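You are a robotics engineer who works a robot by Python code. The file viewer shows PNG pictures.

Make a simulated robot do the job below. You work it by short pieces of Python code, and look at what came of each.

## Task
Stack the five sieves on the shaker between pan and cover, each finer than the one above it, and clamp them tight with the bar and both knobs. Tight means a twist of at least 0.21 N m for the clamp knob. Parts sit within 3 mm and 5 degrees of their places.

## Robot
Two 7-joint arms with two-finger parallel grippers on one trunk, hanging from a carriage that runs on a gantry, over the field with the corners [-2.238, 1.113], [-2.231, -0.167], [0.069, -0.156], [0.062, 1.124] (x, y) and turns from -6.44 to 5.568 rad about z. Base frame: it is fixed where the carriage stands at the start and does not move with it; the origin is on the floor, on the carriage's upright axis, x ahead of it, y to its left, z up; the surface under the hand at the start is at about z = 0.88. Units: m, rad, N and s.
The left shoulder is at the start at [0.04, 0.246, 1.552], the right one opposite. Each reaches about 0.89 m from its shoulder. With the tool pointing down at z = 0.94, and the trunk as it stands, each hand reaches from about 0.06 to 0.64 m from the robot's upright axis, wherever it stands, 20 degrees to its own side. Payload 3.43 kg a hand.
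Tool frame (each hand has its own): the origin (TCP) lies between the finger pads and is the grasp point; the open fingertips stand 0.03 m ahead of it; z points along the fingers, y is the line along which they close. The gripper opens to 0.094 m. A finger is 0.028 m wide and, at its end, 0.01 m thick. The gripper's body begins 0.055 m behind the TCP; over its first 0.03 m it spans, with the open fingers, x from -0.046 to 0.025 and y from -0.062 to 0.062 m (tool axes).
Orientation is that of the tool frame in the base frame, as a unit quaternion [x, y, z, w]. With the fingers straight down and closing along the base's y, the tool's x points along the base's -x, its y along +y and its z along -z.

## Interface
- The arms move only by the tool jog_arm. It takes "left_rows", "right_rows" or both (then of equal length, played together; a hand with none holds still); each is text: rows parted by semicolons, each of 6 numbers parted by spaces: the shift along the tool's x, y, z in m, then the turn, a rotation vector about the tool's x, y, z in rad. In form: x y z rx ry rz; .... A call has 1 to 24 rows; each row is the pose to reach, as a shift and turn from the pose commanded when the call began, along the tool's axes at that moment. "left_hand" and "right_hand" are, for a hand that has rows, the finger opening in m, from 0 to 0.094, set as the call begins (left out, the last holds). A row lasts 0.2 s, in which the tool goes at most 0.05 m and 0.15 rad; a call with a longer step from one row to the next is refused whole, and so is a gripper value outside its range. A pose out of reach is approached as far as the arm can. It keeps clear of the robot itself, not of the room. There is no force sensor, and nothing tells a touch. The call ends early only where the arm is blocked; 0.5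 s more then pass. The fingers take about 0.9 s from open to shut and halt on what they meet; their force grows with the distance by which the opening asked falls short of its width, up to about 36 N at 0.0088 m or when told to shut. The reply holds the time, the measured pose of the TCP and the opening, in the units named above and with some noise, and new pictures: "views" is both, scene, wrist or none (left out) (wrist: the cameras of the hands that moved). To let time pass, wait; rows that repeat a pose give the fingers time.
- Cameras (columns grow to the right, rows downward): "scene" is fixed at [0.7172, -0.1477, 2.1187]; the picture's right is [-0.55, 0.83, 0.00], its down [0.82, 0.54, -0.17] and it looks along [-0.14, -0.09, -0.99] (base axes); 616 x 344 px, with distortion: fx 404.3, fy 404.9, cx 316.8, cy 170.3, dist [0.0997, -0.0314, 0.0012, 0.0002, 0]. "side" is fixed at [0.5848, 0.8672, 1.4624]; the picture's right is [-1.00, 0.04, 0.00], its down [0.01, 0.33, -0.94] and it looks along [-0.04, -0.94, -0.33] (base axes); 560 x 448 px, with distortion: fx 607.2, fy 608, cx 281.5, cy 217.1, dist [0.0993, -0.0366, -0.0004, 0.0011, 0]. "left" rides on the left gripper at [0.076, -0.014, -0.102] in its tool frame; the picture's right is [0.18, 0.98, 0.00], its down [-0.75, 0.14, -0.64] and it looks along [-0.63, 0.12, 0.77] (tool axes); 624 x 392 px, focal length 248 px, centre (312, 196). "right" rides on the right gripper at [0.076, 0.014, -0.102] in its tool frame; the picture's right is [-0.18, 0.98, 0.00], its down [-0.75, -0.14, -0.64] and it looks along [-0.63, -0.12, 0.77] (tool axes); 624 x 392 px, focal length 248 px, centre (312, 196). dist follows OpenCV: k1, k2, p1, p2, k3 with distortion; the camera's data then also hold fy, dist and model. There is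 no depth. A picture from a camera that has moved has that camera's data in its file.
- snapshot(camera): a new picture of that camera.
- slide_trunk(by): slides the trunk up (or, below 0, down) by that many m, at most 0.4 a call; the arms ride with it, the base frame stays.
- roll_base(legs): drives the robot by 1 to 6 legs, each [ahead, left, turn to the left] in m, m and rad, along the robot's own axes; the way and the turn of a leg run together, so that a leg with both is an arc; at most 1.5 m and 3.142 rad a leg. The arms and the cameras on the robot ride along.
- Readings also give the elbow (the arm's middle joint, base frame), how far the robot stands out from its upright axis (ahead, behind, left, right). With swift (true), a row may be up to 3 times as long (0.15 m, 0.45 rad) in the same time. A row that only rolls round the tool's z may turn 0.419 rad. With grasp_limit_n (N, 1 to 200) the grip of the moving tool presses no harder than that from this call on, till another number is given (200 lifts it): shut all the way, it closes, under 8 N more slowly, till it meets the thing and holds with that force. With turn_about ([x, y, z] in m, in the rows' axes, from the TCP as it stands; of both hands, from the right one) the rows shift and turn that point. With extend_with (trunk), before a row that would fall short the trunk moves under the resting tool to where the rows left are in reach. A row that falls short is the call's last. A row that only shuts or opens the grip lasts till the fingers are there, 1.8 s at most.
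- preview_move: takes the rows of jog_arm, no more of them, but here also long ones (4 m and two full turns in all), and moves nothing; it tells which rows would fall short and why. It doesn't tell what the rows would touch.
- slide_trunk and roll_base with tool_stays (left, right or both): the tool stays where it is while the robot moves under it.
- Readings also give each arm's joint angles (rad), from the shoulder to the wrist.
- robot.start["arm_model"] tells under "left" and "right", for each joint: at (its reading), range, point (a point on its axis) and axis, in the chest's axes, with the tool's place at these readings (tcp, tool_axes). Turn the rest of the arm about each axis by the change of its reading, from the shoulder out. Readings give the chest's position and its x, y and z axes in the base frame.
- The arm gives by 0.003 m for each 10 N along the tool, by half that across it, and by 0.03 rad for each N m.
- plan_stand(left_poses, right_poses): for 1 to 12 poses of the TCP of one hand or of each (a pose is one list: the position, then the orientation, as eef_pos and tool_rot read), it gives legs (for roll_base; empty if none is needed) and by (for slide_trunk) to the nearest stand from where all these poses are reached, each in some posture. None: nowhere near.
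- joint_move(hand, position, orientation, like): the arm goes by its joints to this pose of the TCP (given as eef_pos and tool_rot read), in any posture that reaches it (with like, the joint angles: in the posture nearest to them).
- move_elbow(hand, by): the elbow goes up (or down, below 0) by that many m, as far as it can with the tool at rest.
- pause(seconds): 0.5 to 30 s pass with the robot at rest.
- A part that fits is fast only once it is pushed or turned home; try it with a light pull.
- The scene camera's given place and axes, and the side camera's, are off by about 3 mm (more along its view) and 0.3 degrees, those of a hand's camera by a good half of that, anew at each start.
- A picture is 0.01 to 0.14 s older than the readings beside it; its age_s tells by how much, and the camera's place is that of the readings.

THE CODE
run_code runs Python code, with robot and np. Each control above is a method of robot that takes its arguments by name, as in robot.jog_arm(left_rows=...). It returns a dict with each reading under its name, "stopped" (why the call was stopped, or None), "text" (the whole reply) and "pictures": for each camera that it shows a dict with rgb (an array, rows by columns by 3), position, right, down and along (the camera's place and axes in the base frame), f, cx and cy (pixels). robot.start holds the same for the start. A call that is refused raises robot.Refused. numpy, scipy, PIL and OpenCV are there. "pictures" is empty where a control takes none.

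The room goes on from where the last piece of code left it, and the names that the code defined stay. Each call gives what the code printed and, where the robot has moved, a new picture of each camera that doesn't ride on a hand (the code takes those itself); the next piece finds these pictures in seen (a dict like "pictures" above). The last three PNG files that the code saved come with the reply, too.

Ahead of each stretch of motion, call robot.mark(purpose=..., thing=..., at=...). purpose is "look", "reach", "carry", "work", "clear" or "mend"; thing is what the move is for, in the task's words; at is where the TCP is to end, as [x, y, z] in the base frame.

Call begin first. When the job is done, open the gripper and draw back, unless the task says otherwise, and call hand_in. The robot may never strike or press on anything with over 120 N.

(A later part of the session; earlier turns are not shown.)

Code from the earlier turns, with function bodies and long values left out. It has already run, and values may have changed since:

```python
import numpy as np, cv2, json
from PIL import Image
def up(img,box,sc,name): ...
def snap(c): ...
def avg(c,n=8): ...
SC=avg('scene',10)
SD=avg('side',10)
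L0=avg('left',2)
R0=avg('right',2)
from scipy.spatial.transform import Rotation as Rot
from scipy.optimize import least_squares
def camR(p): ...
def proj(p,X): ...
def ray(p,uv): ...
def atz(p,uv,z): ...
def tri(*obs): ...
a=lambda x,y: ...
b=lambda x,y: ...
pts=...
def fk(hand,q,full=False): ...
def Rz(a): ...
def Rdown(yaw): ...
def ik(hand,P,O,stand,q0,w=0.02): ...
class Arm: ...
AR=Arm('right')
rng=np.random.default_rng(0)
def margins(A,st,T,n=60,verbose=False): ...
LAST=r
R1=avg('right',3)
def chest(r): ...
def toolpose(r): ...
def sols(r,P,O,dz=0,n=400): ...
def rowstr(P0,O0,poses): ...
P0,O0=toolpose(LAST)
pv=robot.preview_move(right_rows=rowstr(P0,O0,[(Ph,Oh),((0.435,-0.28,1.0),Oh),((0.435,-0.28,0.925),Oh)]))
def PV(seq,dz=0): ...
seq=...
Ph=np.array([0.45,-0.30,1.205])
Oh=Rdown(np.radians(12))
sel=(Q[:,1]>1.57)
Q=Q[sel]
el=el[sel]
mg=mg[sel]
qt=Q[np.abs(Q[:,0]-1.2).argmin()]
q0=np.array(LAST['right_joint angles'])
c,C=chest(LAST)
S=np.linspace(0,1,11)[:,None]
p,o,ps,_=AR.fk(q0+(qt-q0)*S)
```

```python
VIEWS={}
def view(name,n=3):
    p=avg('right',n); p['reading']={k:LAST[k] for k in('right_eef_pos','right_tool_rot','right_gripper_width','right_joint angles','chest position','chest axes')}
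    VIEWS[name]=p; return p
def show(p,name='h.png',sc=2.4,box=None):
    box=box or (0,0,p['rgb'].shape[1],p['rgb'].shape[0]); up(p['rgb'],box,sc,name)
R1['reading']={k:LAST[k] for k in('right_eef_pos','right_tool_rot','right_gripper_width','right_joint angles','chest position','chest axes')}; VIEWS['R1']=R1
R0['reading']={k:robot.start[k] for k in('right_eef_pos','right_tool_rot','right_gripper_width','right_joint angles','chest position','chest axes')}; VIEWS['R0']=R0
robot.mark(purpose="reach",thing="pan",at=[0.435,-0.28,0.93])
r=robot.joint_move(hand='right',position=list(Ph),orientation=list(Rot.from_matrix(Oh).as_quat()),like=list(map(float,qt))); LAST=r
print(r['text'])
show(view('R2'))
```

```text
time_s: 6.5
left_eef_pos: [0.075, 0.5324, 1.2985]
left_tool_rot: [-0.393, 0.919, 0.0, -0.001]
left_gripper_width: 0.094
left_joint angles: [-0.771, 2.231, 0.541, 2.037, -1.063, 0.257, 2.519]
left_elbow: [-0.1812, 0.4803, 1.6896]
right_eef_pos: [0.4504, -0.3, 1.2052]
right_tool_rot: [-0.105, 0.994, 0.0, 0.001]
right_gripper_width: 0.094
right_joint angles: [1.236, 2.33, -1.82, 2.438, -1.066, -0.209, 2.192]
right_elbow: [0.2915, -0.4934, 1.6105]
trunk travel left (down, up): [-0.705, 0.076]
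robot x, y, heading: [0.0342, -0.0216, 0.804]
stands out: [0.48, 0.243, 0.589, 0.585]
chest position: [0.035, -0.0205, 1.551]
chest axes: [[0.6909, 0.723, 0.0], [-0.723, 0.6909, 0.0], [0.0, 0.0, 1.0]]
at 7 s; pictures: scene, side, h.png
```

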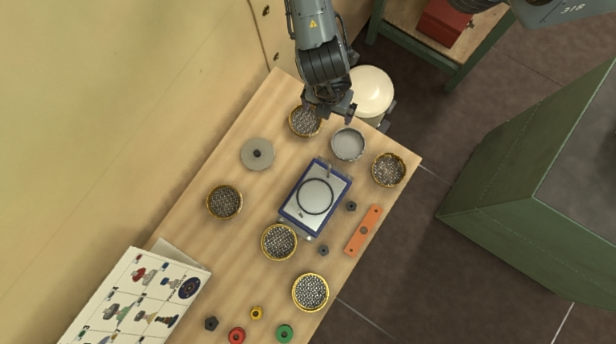

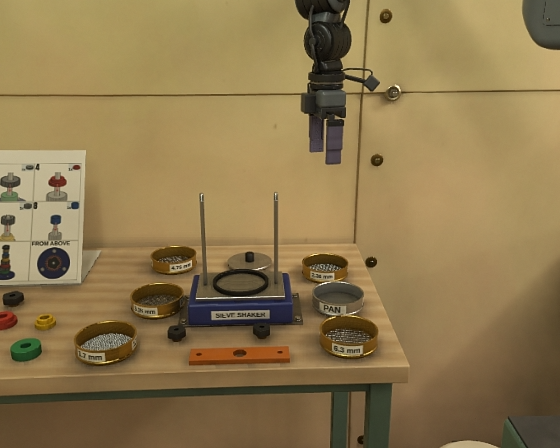

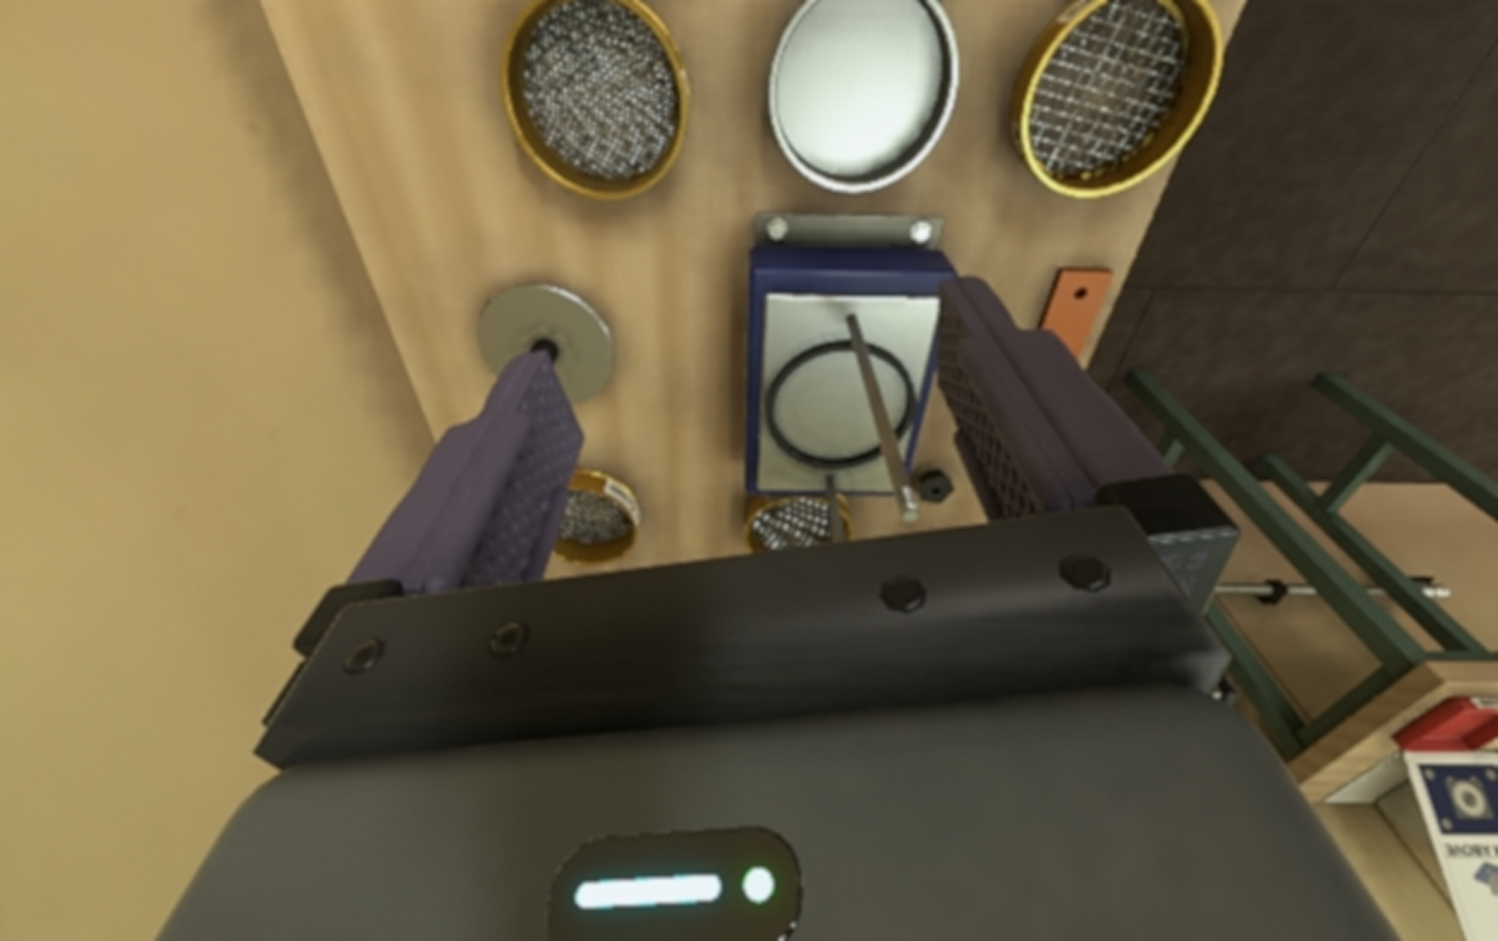

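```python
seq=[(0.435,-0.28,0.925,12),(0.44,-0.29,1.0,12),(0.55,-0.36,1.0,12),(0.628,-0.273,0.985,12),(0.628,-0.273,1.17,12),(0.75,-0.1,1.15,50),(0.803,-0.065,0.925,65),(0.803,-0.065,1.03,65),(0.63,-0.08,1.03,0),(0.617,-0.172,1.01,0),(0.617,-0.172,1.17,0),(0.45,-0.42,1.15,12),(0.444,-0.43,0.925,12),(0.6,-0.38,1.06,12),(0.628,-0.273,1.04,12)]
for dz in (0.0,0.05,0.08,0.11,0.14): print(dz,PV(seq,dz))
seq=[(0.6,-0.25,1.17,0),(0.785,-0.188,1.1,0),(0.785,-0.188,0.925,0),(0.617,-0.172,1.17,0),(0.741,-0.406,1.17,45),(0.741,-0.406,0.925,45),(0.617,-0.172,1.19,0),(0.46,-0.12,1.05,45),(0.46,-0.12,0.925,45),(0.617,-0.27,1.19,0),(0.603,-0.445,0.925,0)]
for dz in (0.0,0.05,0.08,0.11,0.14): print(dz,PV(seq,dz))
```

```text
0.0 right hand would fall short: row 7 (row 7: joint 3 at its end (1 is at the shoulder); short by 0.025 m and 0.017 rad; another posture of the arm reaches the last pose; with extend_with the robot looks for a place from which the rows are in reach)
0.05 every row is in reach
0.08 every row is in reach
0.11 right hand would fall short: row 7, 8, 9 (row 7: joint 1 at its end (1 is at the shoulder); short by 0.113 m and 0.122 rad; another posture of the arm reaches the last pose; with extend_with the robot looks for a place from which the rows are in reach)
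0.14 right hand would fall short: row 7, 8, 12, 13 (row 7: joint 1 at its end (1 is at the shoulder); short by 0.087 m and 0.105 rad; another posture of the arm reaches the last pose; with extend_with the robot looks for a place from which the rows are in reach)
0.0 right hand would fall short: row 6 (row 6: the arm is stretched; short by 0.006 m and 0.0 rad; another posture of the arm reaches the last pose; with extend_with the robot looks for a place from which the rows are in reach)
0.05 every row is in reach
0.08 every row is in reach
0.11 every row is in reach
0.14 right hand would fall short: row 3, 6, 9 (row 3: joint 1 at its end (1 is at the shoulder); short by 0.058 m and 0.0 rad; another posture of the arm reaches the last pose; with extend_with the robot looks for a place from which the rows are in reach)
at 7 s; pictures: scene, side
```

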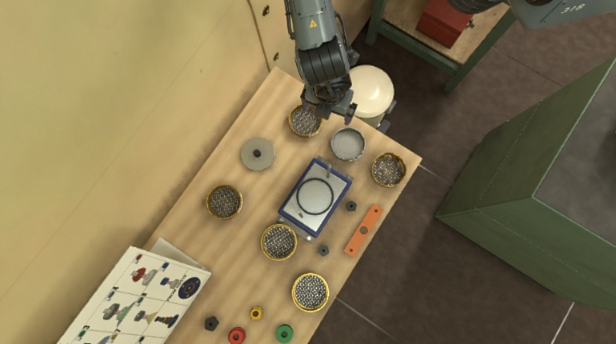

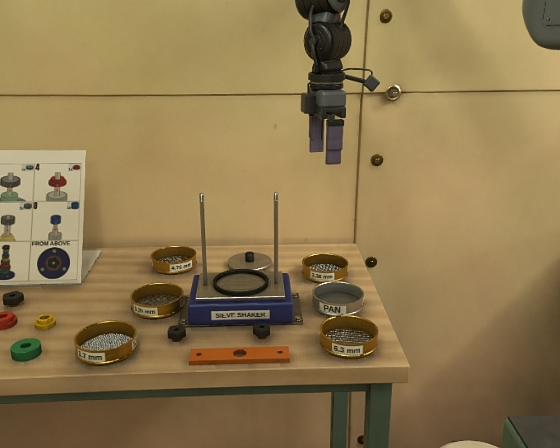

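```python
robot.mark(purpose="reach",thing="pan",at=[0.435,-0.28,0.93])
r=robot.slide_trunk(by=-0.065,tool_stays='left'); LAST=r
print(r['text'])
show(view('R3'))
show(VIEWS['R3'],'a.png',5,(280,0,560,250))
```

```text
time_s: 8.2
left_eef_pos: [0.075, 0.5323, 1.2987]
left_tool_rot: [-0.393, 0.919, 0.0, -0.001]
left_gripper_width: 0.094
left_joint angles: [-0.632, 2.231, 0.569, 2.044, -1.169, 0.379, 2.505]
left_elbow: [-0.1972, 0.4645, 1.6511]
right_eef_pos: [0.4497, -0.301, 1.1399]
right_tool_rot: [-0.105, 0.994, 0.0, 0.001]
right_gripper_width: 0.094
right_joint angles: [1.25, 2.323, -1.843, 2.433, -1.063, -0.223, 2.189]
right_elbow: [0.2967, -0.4947, 1.5482]
trunk travel left (down, up): [-0.64, 0.141]
robot x, y, heading: [0.0343, -0.0216, 0.804]
stands out: [0.48, 0.242, 0.588, 0.587]
chest position: [0.0354, -0.0207, 1.4884]
chest axes: [[0.6909, 0.723, 0.0], [-0.723, 0.6909, 0.0], [0.0, 0.0, 1.0]]
at 8 s; pictures: scene, side, h.png, a.png
```

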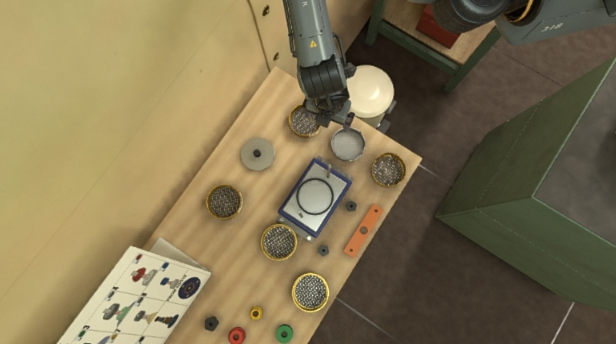

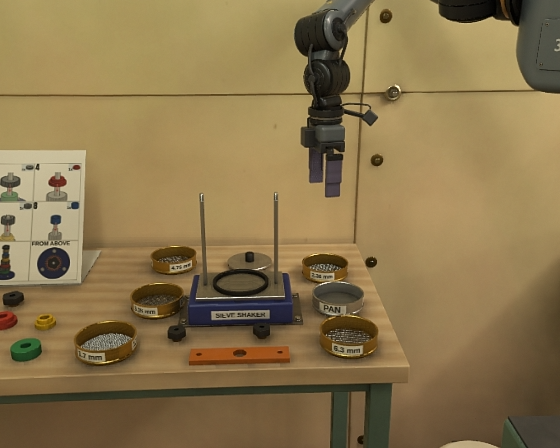

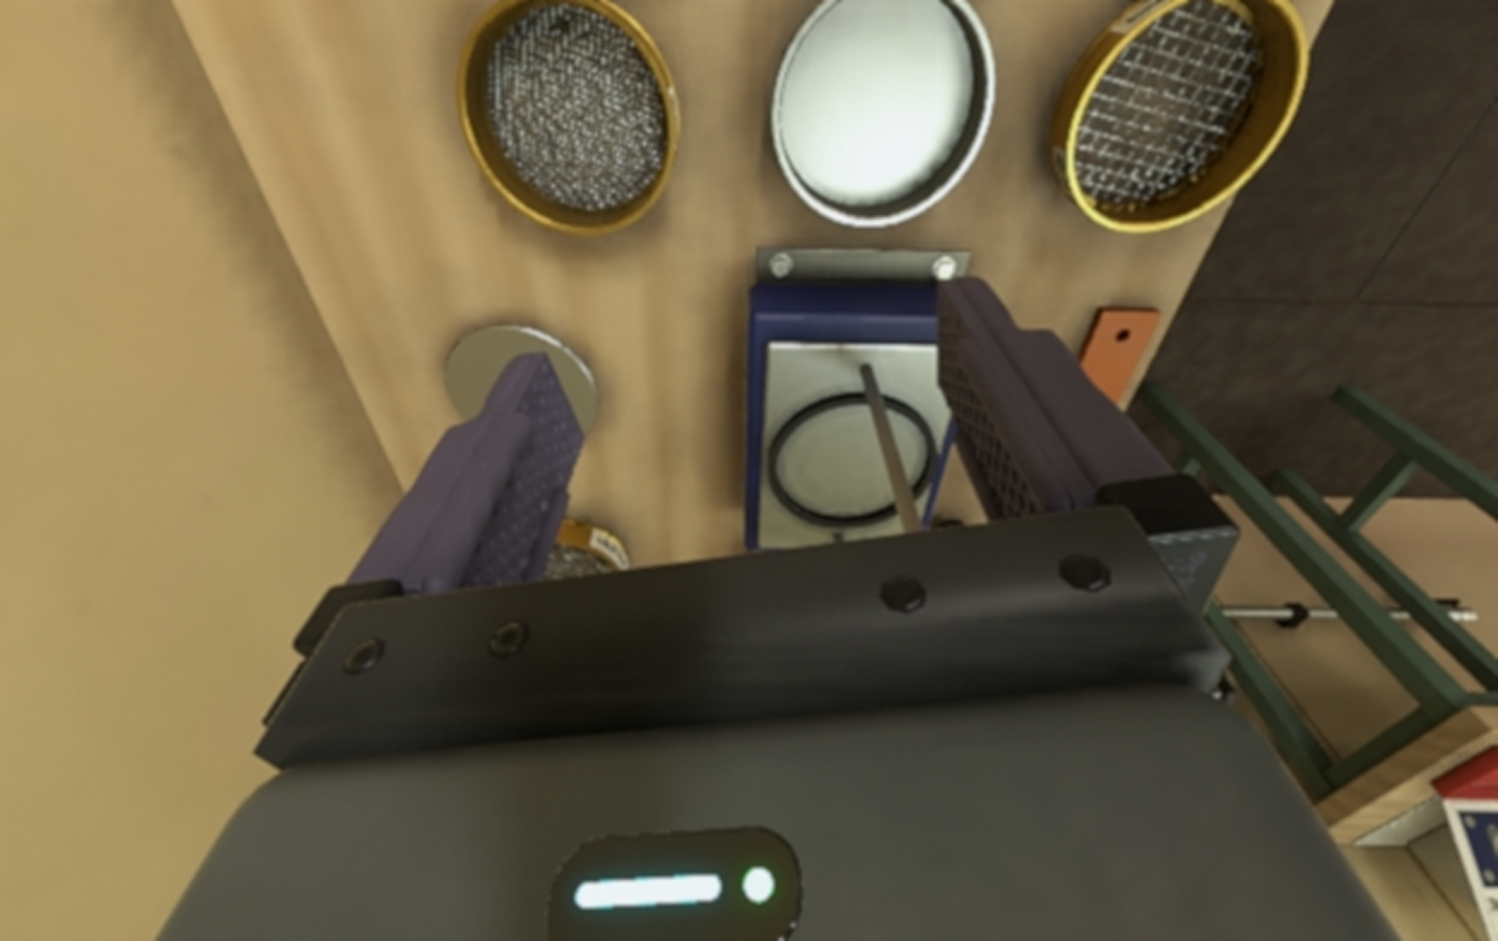

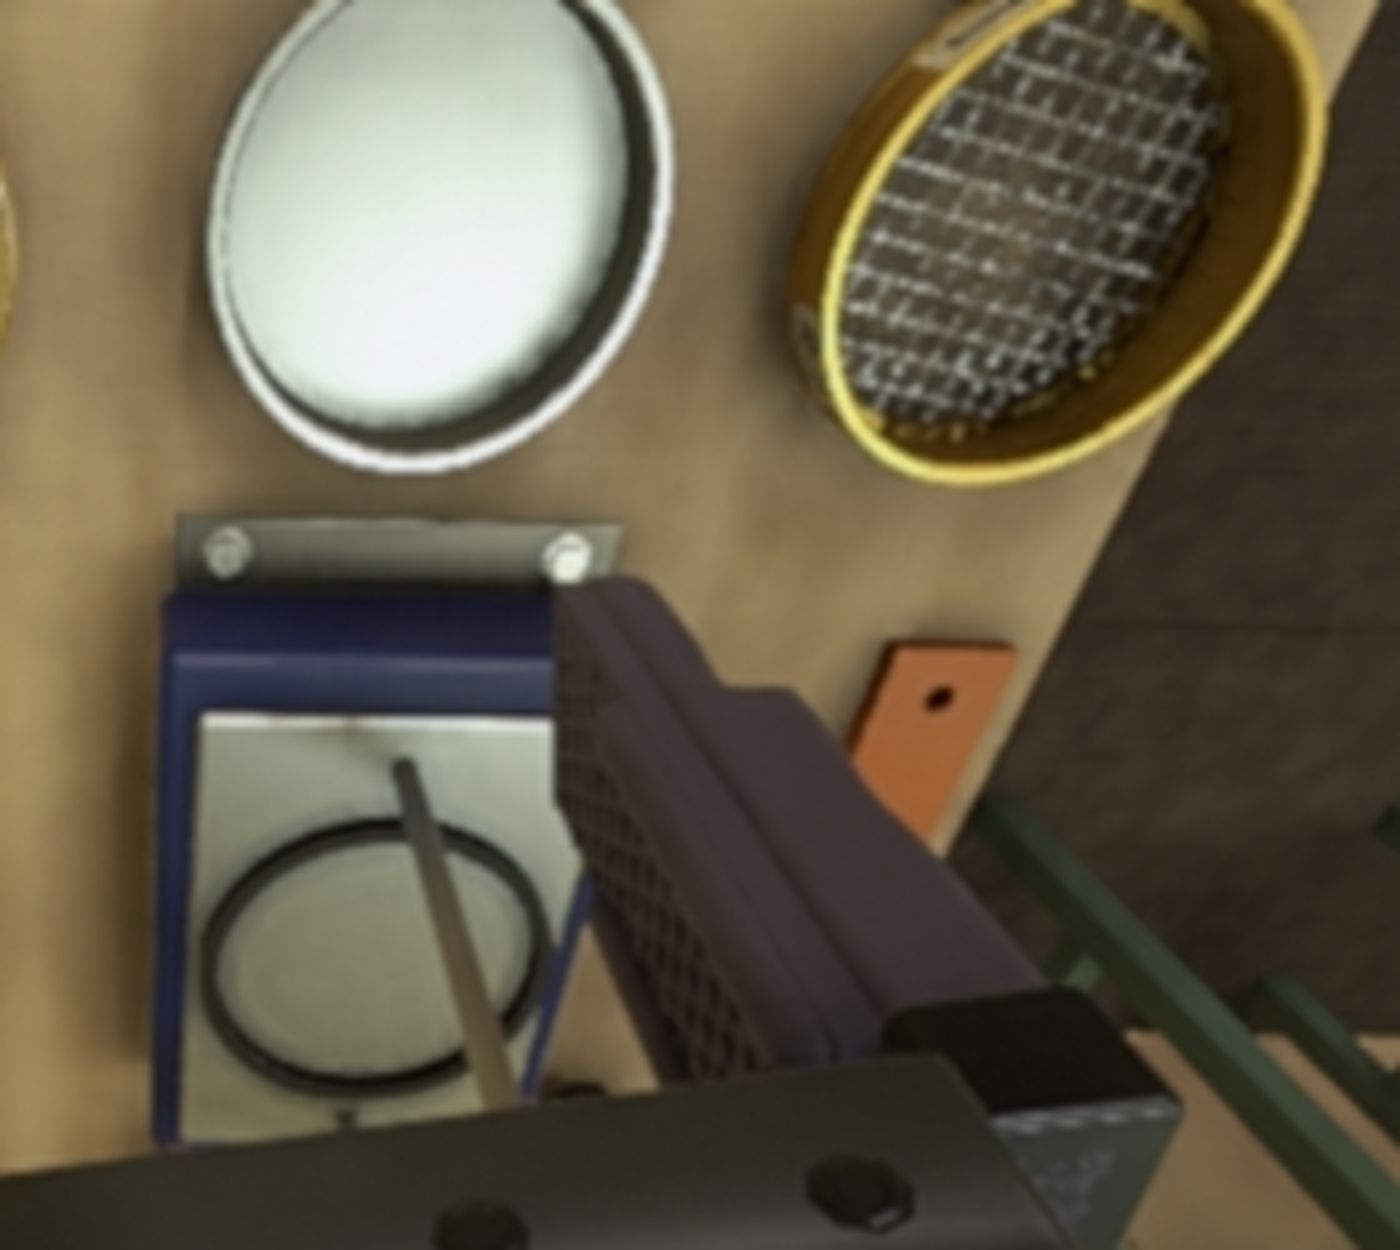

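```python
from scipy.ndimage import map_coordinates, gaussian_filter, gaussian_filter1d
CAMS={'SC':SC,'SD':SD,'L0':L0}; CAMS.update(VIEWS)
def corrected(p,d):
    # d: shift (3) and turn (3) in the camera's own axes
    q=dict(p); R=Rot.from_matrix(camR(p).T).as_matrix(); q['position']=p['position']+R@d[:3]; R2=R@Rot.from_rotvec(d[3:]).as_matrix()
    q['right'],q['down'],q['along']=R2.T; return q
def circ(c,r,th): return np.stack([c[0]+r*np.cos(th),c[1]+r*np.sin(th),np.full(len(th),c[2])],1)
def overlay(p,curves,pts=(),box=None,sc=3,name='o.png',save=True):
    H,W=p['rgb'].shape[:2]; box=box or (0,0,W,H); x0,y0,x1,y1=box
    im=cv2.resize(np.ascontiguousarray(p['rgb'][y0:y1,x0:x1]),None,fx=sc,fy=sc,interpolation=cv2.INTER_CUBIC)
    f=lambda uv:((np.array(uv)-[x0,y0]+.5)*sc-.5)
    for cu in curves:
        cu=np.atleast_2d(cu); ok=(cu-p['position'])@p['along']>0.01
        for u in f(proj(p,cu[ok])):
            if abs(u).max()<1e4: cv2.circle(im,(int(round(u[0])),int(round(u[1]))),1,(255,0,0),-1)
    for u in pts:
        u=f(u); cv2.circle(im,(int(round(u[0])),int(round(u[1]))),1,(0,255,255),-1)
    if save: Image.fromarray(im).save(name)
    return im
TH=np.linspace(0,2*np.pi,72,endpoint=False)
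OBJ={'s6.3':[0.4245,-0.0841],'pan':[0.4242,-0.2302],'s2.36':[0.4335,-0.3808],'s4.75':[0.777,-0.4421],'s3.35':[0.7847,-0.2391],'s1.7':[0.8501,-0.0844]}
cur=[circ(v+[0.915],0.051,TH) for v in OBJ.values()]+[circ([0.6175,-0.2228,0.946],0.052,TH)]+[np.array([tri((SC,a(*u)),(SD,b(*v)))[0] for k,(u,v) in pts.items()])]
overlay(VIEWS['R2'],cur,box=(180,0,530,250),sc=4,name='a.png');overlay(VIEWS['R1'],cur,box=(0,0,370,220),sc=4,name='b.png');_=overlay(VIEWS['R0'],cur,box=(280,20,580,240),sc=4,name='c.png')
```

```text
at 8 s; pictures: a.png, b.png, c.png
```

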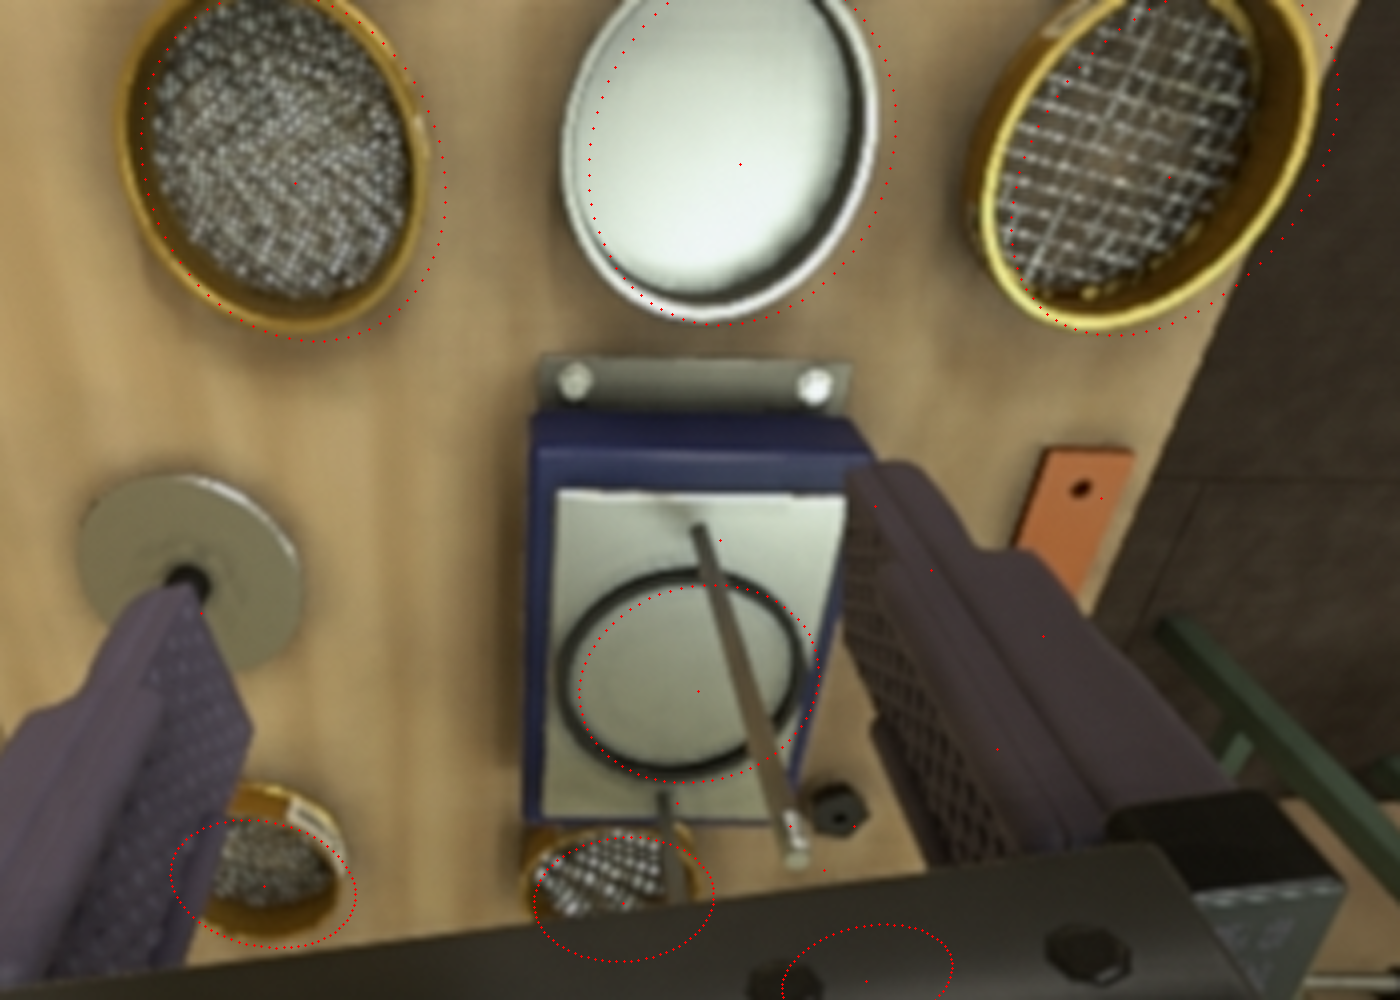

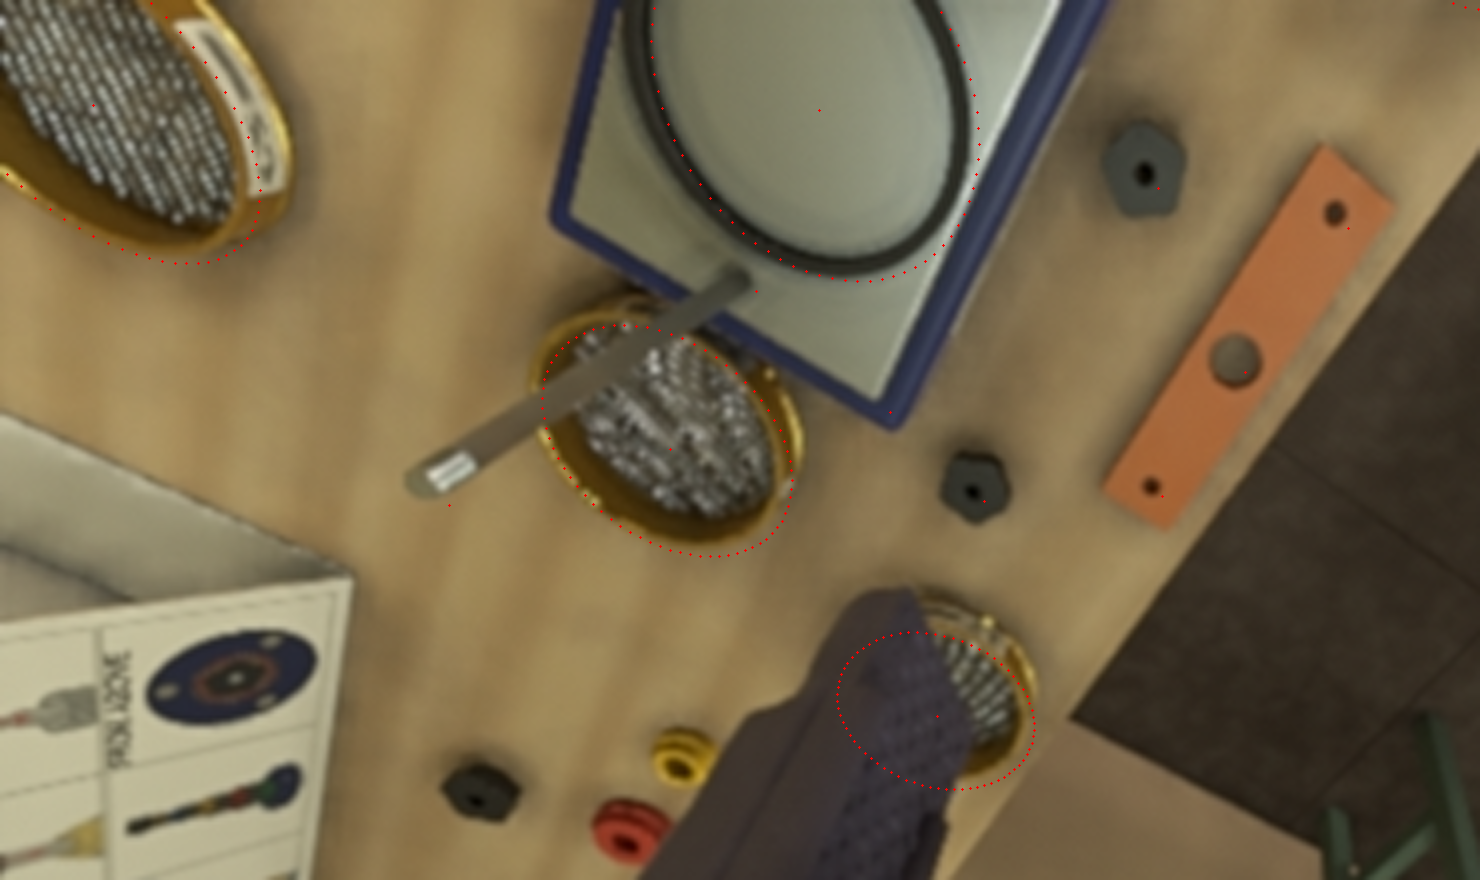

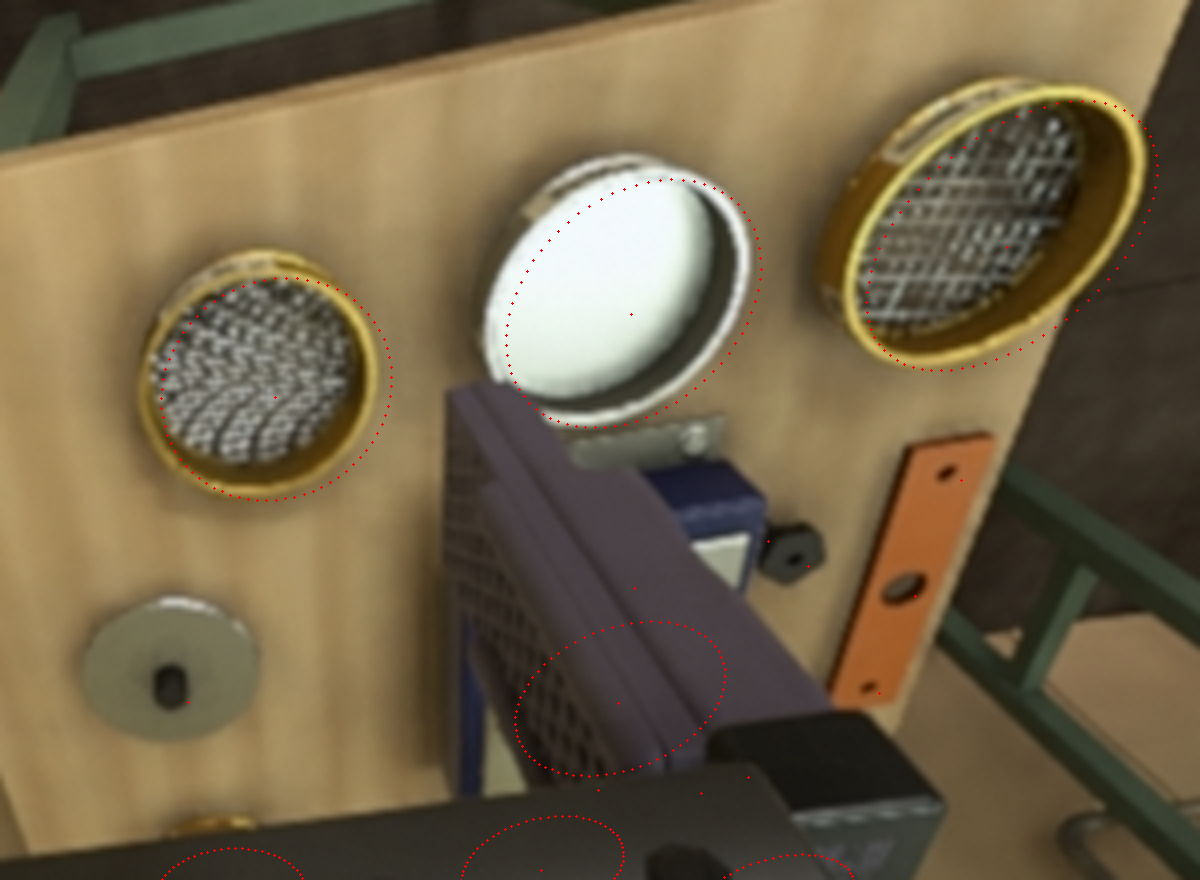

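```python
def Z(x0,y0,sc): return lambda x,y:np.array([x0+(x+.5)/sc-.5,y0+(y+.5)/sc-.5])
POBS=[]  # view, name, uv, sigma
def addp(v,z,d,sig=0.4):
    for k,uv in d.items(): POBS.append((v,k,z(*uv[:2]),uv[2] if len(uv)>2 else sig))
addp('R2',Z(180,0,4),dict(barH1=(1080,488),knob2=(838,817),rodA_top=(797,859),rodA_bot=(700,530,1),rodB_bot=(664,797,1),boltA1=(575,381),boltA2=(816,385),plate_c3=(558,491,.6),plate_c4=(540,816,.6)))
addp('R1',Z(0,0,4),dict(barH1=(1335,213),barH2=(1151,486),barC=(1235,360),knob1=(1145,174),knob2=(973,491),rodB_top=(421,484),rodB_bot=(738,279,1),plate_c2=(880,402,.6),plate_c4=(568,214,.6),bk=(476,800),ye=(680,770),red=(624,842)))
addp('R0',Z(280,20,4),dict(barH1=(947,473),barC=(903,589),barH2=(869,687),knob1=(795,559),coverknob=(171,693,.7),boltA2=(694,438)))
addp('R3',Z(280,0,5),dict(barH1=(938,698),boltA1=(227,553),boltA2=(568,557),rodA_bot=(404,768,1),plate_c3=(201,714,.6)))
addp('L0',Z(0,0,2),dict(barH1=(181,143),barC=(206,214),barH2=(228,276),knob1=(111,165),knob2=(173,304)),0.6)
for k in ['barH1','barH2','barC','knob1','knob2','coverknob','rodA_top','rodB_top','rodA_bot','rodB_bot','tablecorner','plate_c1','plate_c2']:
    sg=0.6 if ('rod' in k or 'plate' in k) else 0.3
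    POBS.append(('SC',k,a(*pts[k][0]),sg)); POBS.append(('SD',k,b(*pts[k][1]),sg))
addp('SC',a,dict(bk=(154,1219),ye=(378,1168),red=(282,1283),plate_c3=(677,413,.6),plate_c4=(514,655,.6)))
addp('SD',b,dict(boltA2=(992,594)))
PTS={}
for k in {o[1] for o in POBS}:
    PTS[k]=tri(*[(CAMS[o[0]],o[2]) for o in POBS if o[1]==k])[0]
CIR={k:np.array(v+[0.915,0.0505]) for k,v in OBJ.items()}; CIR['ring']=np.array([0.6175,-0.2228,0.946,0.052])
COBS=[] # view, circle name, uv array, sigma
COR={k:np.zeros(6) for k in ['SC','SD','L0','mount']+list(VIEWS)}
def cam(v,COR_=None):
    C_=COR_ or COR
    if v in ('SC','SD','L0'): return corrected(CAMS[v],C_[v])
    return corrected(corrected(VIEWS[v],C_.get(v,np.zeros(6))),C_['mount'])
def circres(p,c,uv):
    # pixel distance of picture points from a projected level circle
    K=np.array([[p['f'],0,p['cx']],[0,p.get('fy',p['f']),p['cy']],[0,0,1]])
    n=cv2.undistortPoints(np.array(uv,float).reshape(-1,1,2),K,np.array(p.get('dist',np.zeros(5)),float)).reshape(-1,2)
    d=np.c_[n,np.ones(len(n))]@camR(p); X=p['position']+d*((c[2]-p['position'][2])/d[:,2])[:,None]
    th=np.arctan2(X[:,1]-c[1],X[:,0]-c[0]); u0=proj(p,circ(c,c[3],th)); t=proj(p,circ(c,c[3],th+1e-3))-u0; t/=np.linalg.norm(t,axis=1,keepdims=True)
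    e=uv-u0; return e[:,0]*t[:,1]-e[:,1]*t[:,0]
SIEVES=['s6.3','s2.36','s4.75','s3.35','s1.7','pan']
def BA(verbose=True):
    for v in VIEWS: COR.setdefault(v,np.zeros(6))
    used={o[0] for o in POBS}|{o[0] for o in COBS}|{'mount'}
    ck=[k for k in COR if k in used]; pk=list(PTS); ik_=sorted({o[1] for o in COBS})
    x0=np.concatenate([COR[k] for k in ck]+[PTS[k] for k in pk]+[CIR[k] for k in ik_])
    def unpack(x):
        C={k:x[6*i:6*i+6] for i,k in enumerate(ck)}; o=6*len(ck)
        P={k:x[o+3*i:o+3*i+3] for i,k in enumerate(pk)}; o+=3*len(pk)
        I={k:x[o+4*i:o+4*i+4] for i,k in enumerate(ik_)}; return C,P,I
    def f(x):
        C,P,I=unpack(x); cs={v:cam(v,C) for v in ck if v!='mount'}; r=[]
        for v,k,uv,sg in POBS: r.append((proj(cs[v],P[k])[0]-uv)/sg)
        for v,k,uv,sg in COBS: r.append(circres(cs[v],I[k],uv)/sg)
        for k in ck:
            s={'SC':(0.004,0.005),'SD':(0.004,0.005),'L0':(0.002,0.003),'mount':(0.002,0.003)}.get(k,(0.0005,0.0008))
            r.append(C[k]/np.repeat(s,3))
        sv=[k for k in ik_ if k in SIEVES]
        for k in sv[1:]: r.append((I[k][2:]-I[sv[0]][2:])/0.0002)
        r.append((P['rodA_top']-P['rodA_bot'])[:2]/0.0003); r.append((P['rodB_top']-P['rodB_bot'])[:2]/0.0003)
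        r.append([(P['rodA_top'][2]-P['rodB_top'][2])/0.0002,(P['barH1'][2]-P['barH2'][2])/0.0002,(P['barH1'][2]-P['barC'][2])/0.0003,(P['knob1'][2]-P['knob2'][2])/0.0002])
        r.append([(P[k][2]-P['plate_c1'][2])/0.0003 for k in('plate_c2','plate_c3','plate_c4','rodA_bot','rodB_bot')])
        if 'ring' in I: r.append((I['ring'][:2]-(P['rodA_top']+P['rodB_top'])[:2]/2)/0.0002)
        return np.concatenate(r)
    s=least_squares(f,x0,loss='soft_l1',f_scale=1.5,x_scale=1e-3); C,P,I=unpack(s.x)
    COR.update(C);PTS.update(P);CIR.update(I)
    sd=np.sqrt(np.diag(np.linalg.inv(s.jac.T@s.jac))); Cs,Ps,Is=unpack(sd)
    if verbose:
        print('rms',np.sqrt(np.mean(f(s.x)**2)))
        for k in ck: print(k,C[k]*1000,(Cs[k]*1000).round(1) if k=='mount' else '')
        for k in sorted(pk): print(k,P[k],(Ps[k]*1000).round(1))
        for k in ik_: print(k,I[k],(Is[k]*1000).round(1))
BA()
```

```text
rms 0.44041806382980925
SC [-2.0484  0.4057 -1.2632  0.5107 -3.5299 -2.791 ] 
SD [ 0.8807 -0.4342  0.1259 -3.447   2.1859 -1.3502] 
L0 [-0.3133  0.9389 -1.2897 -0.457  -2.116  -1.8939] 
mount [ 2.0537 -0.8969  2.0954 -0.1108 -2.1157  1.6006] [1.7 1.5 1.8 2.  2.3 2. ]
R1 [-0.0158 -0.1162 -0.0373  0.2063 -0.0951  0.1182] 
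R0 [-0.3404 -0.145   0.2529  0.1301 -0.863  -0.2661] 
R2 [ 0.5312 -0.0808 -0.1148 -0.0524  0.7767  0.0925] 
R3 [-0.0021  0.3067  0.0178 -0.2967  0.0072  0.1585] 
barC [ 0.6163 -0.0545  0.8866] [1.8 1.5 2.7]
barH1 [ 0.5465 -0.0542  0.8866] [1.6 1.4 2.7]
barH2 [ 0.6864 -0.0535  0.8866] [1.9 1.6 2.7]
bk [ 1.0758 -0.2774  0.8979] [3.5 2.6 3.8]
boltA1 [ 0.5035 -0.2784  0.8932] [ 5.7  2.  16. ]
boltA2 [ 0.5065 -0.1783  0.8822] [1.6 1.5 2.9]
coverknob [ 0.6022 -0.4536  0.904 ] [2.1 2.4 3.3]
knob1 [ 0.5776 -0.1232  0.897 ] [1.7 1.5 2.7]
knob2 [ 0.7323 -0.122   0.897 ] [2.1 1.7 2.7]
plate_c1 [ 0.5318 -0.1701  0.9343] [1.9 2.2 2.7]
plate_c2 [ 0.7005 -0.1694  0.9343] [2.1 1.8 2.7]
plate_c3 [ 0.5322 -0.2851  0.9343] [1.8 1.8 2.7]
plate_c4 [ 0.7023 -0.2863  0.9343] [2.2 2.  2.7]
red [ 1.0645 -0.1981  0.895 ] [3.4 2.4 3.8]
rodA_bot [ 0.5474 -0.228   0.9343] [1.8 1.6 2.7]
rodA_top [ 0.5474 -0.228   1.1223] [1.8 1.6 2.3]
rodB_bot [ 0.6871 -0.2281  0.9343] [2.  1.8 2.7]
rodB_top [ 0.6871 -0.228   1.1223] [2.  1.8 2.3]
tablecorner [ 0.3284 -0.0203  0.8772] [1.5 1.6 2.9]
ye [ 0.9859 -0.1868  0.895 ] [3.2 2.3 3.8]
at 8 s; pictures: none, as the robot has not moved
```

```python
def seg(A,B,n=12): return np.linspace(A,B,n)
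def fingers(P,O,w):
    out=[]
    for s_ in(1,-1):
        y0,y1=s_*w/2,s_*(w/2+0.01)
        c=[(-.014,y0,.03),(.014,y0,.03),(.014,y1,.03),(-.014,y1,.03)]
        for i in range(4):
            out.append(seg(c[i],c[(i+1)%4],6)@O.T+P); out.append(seg(c[i],np.array(c[i])-[0,0,.02],6)@O.T+P)
    return out
SD3=avg('side',6); CAMS['SD3']=SD3
P,O=toolpose(LAST)
overlay(corrected(SD3,COR['SD']),fingers(P,O,0.094),box=(295,150,355,210),sc=16,name='a.png')
i1=overlay(cam('R3'),fingers(P,O,0.094),box=(170,125,260,215),sc=8,save=False)
i2=overlay(cam('R3'),fingers(P,O,0.094),box=(370,100,460,190),sc=8,save=False)
Image.fromarray(np.hstack([i1,i2])).save('b.png')
s=robot.start
_=overlay(cam('SD'),fingers(np.array(s['left_eef_pos']),Rot.from_quat(s['left_tool_rot']).as_matrix(),0.094)+fingers(*toolpose(s),0.094),box=(355,100,485,260),sc=7,name='c.png')
```

```text
at 8 s; pictures: a.png, b.png, c.png
```

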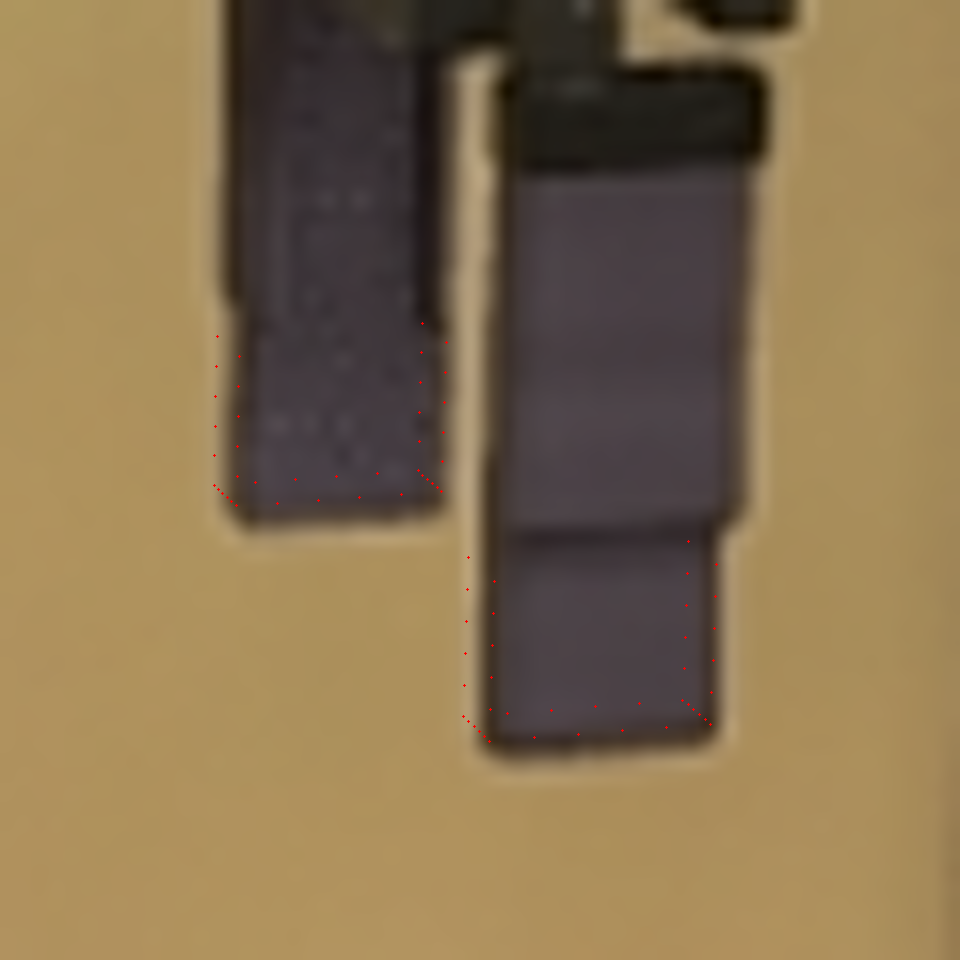

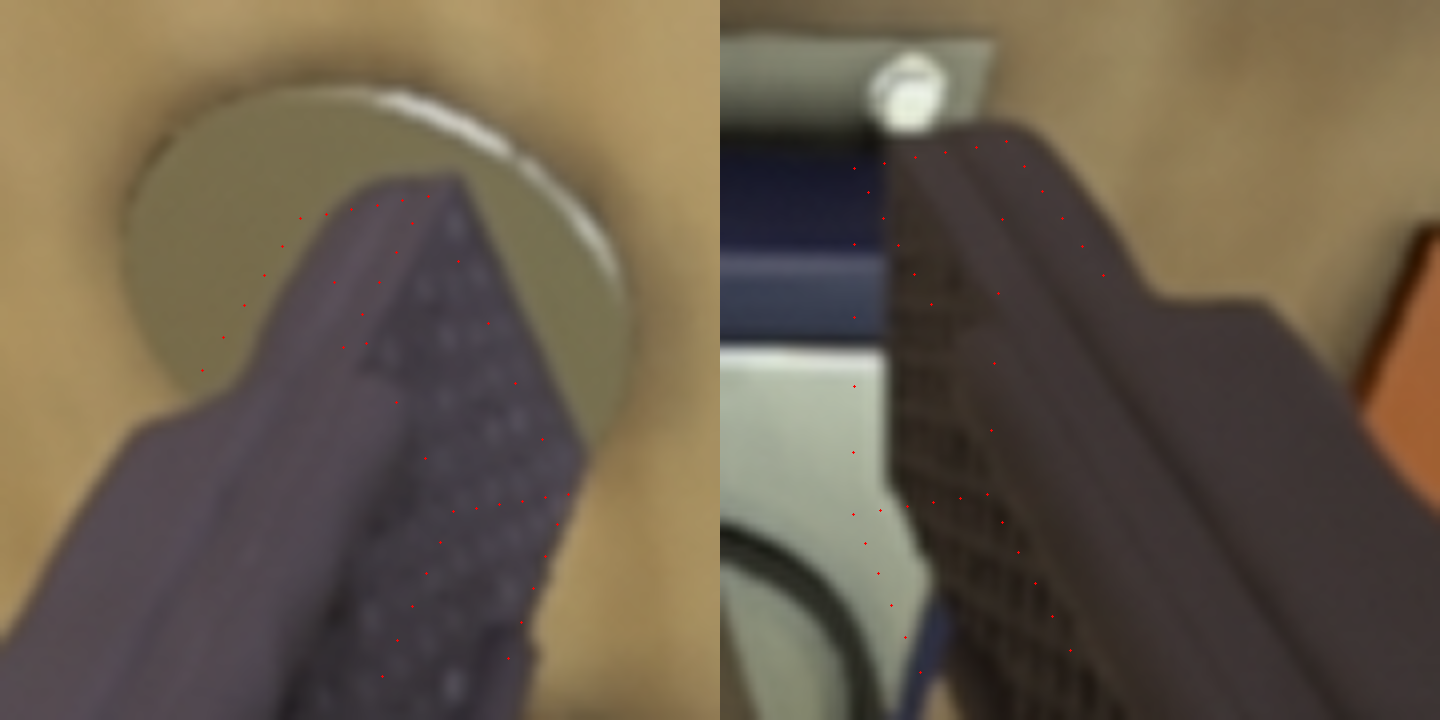

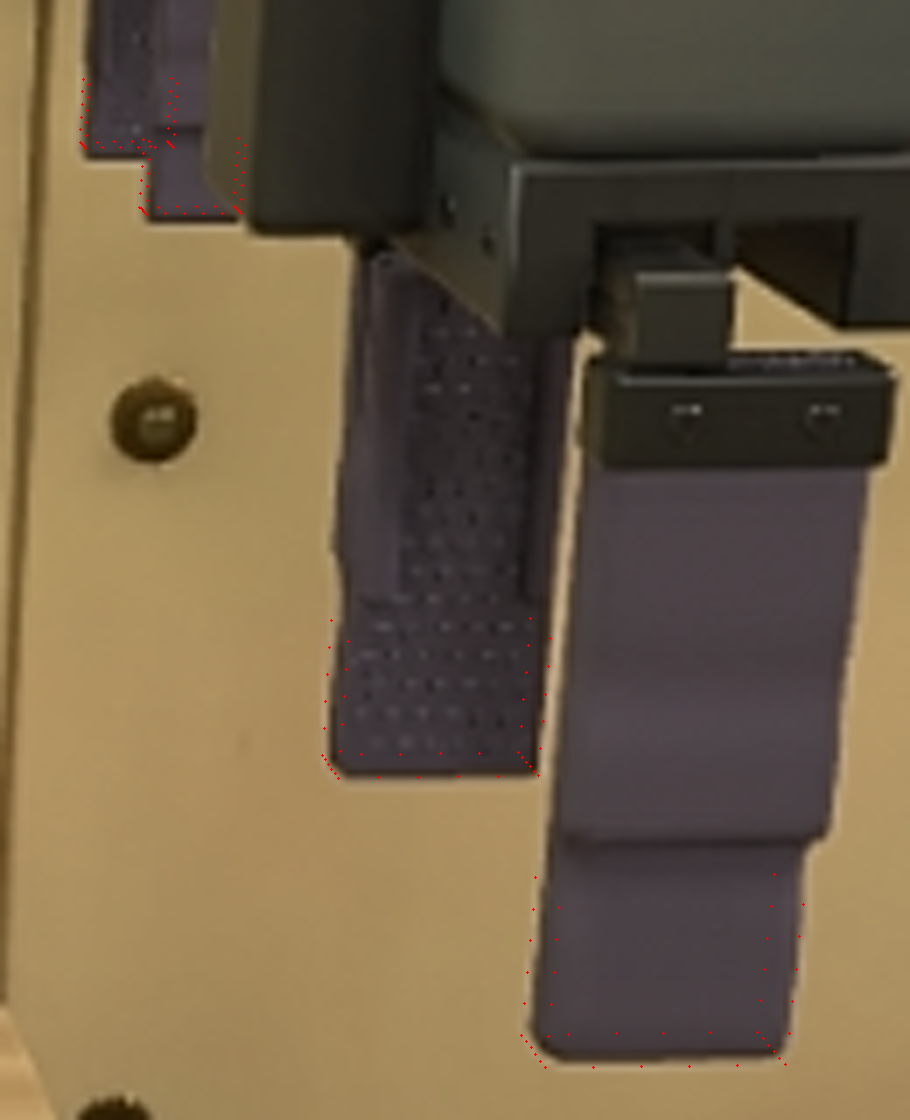

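```python
KOBS=[] # view, world point, uv, sigma
def cam_tool(p):
    P=np.array(p['reading']['right_eef_pos']);O=Rot.from_quat(p['reading']['right_tool_rot']).as_matrix()
    return O.T@(p['position']-P),camR(p)@O
for v in VIEWS: print(v,*cam_tool(VIEWS[v]))
```

```text
R1 [ 0.0764  0.0139 -0.1012] [[-0.1843  0.9829  0.0002]
 [-0.7546 -0.1413 -0.6408]
 [-0.6298 -0.1182  0.7678]]
R0 [ 0.0762  0.0137 -0.1025] [[-0.1808  0.9836 -0.0011]
 [-0.7543 -0.1394 -0.6416]
 [-0.6312 -0.1151  0.767 ]]
R2 [ 0.0766  0.0139 -0.1014] [[-0.1857  0.9827  0.0001]
 [-0.7556 -0.1428 -0.6393]
 [-0.6281 -0.1188  0.769 ]]
R3 [ 0.0763  0.0159 -0.1014] [[-0.1825  0.9833  0.001 ]
 [-0.7559 -0.1396 -0.6395]
 [-0.6286 -0.1174  0.7688]]
at 8 s; pictures: none, as the robot has not moved
```

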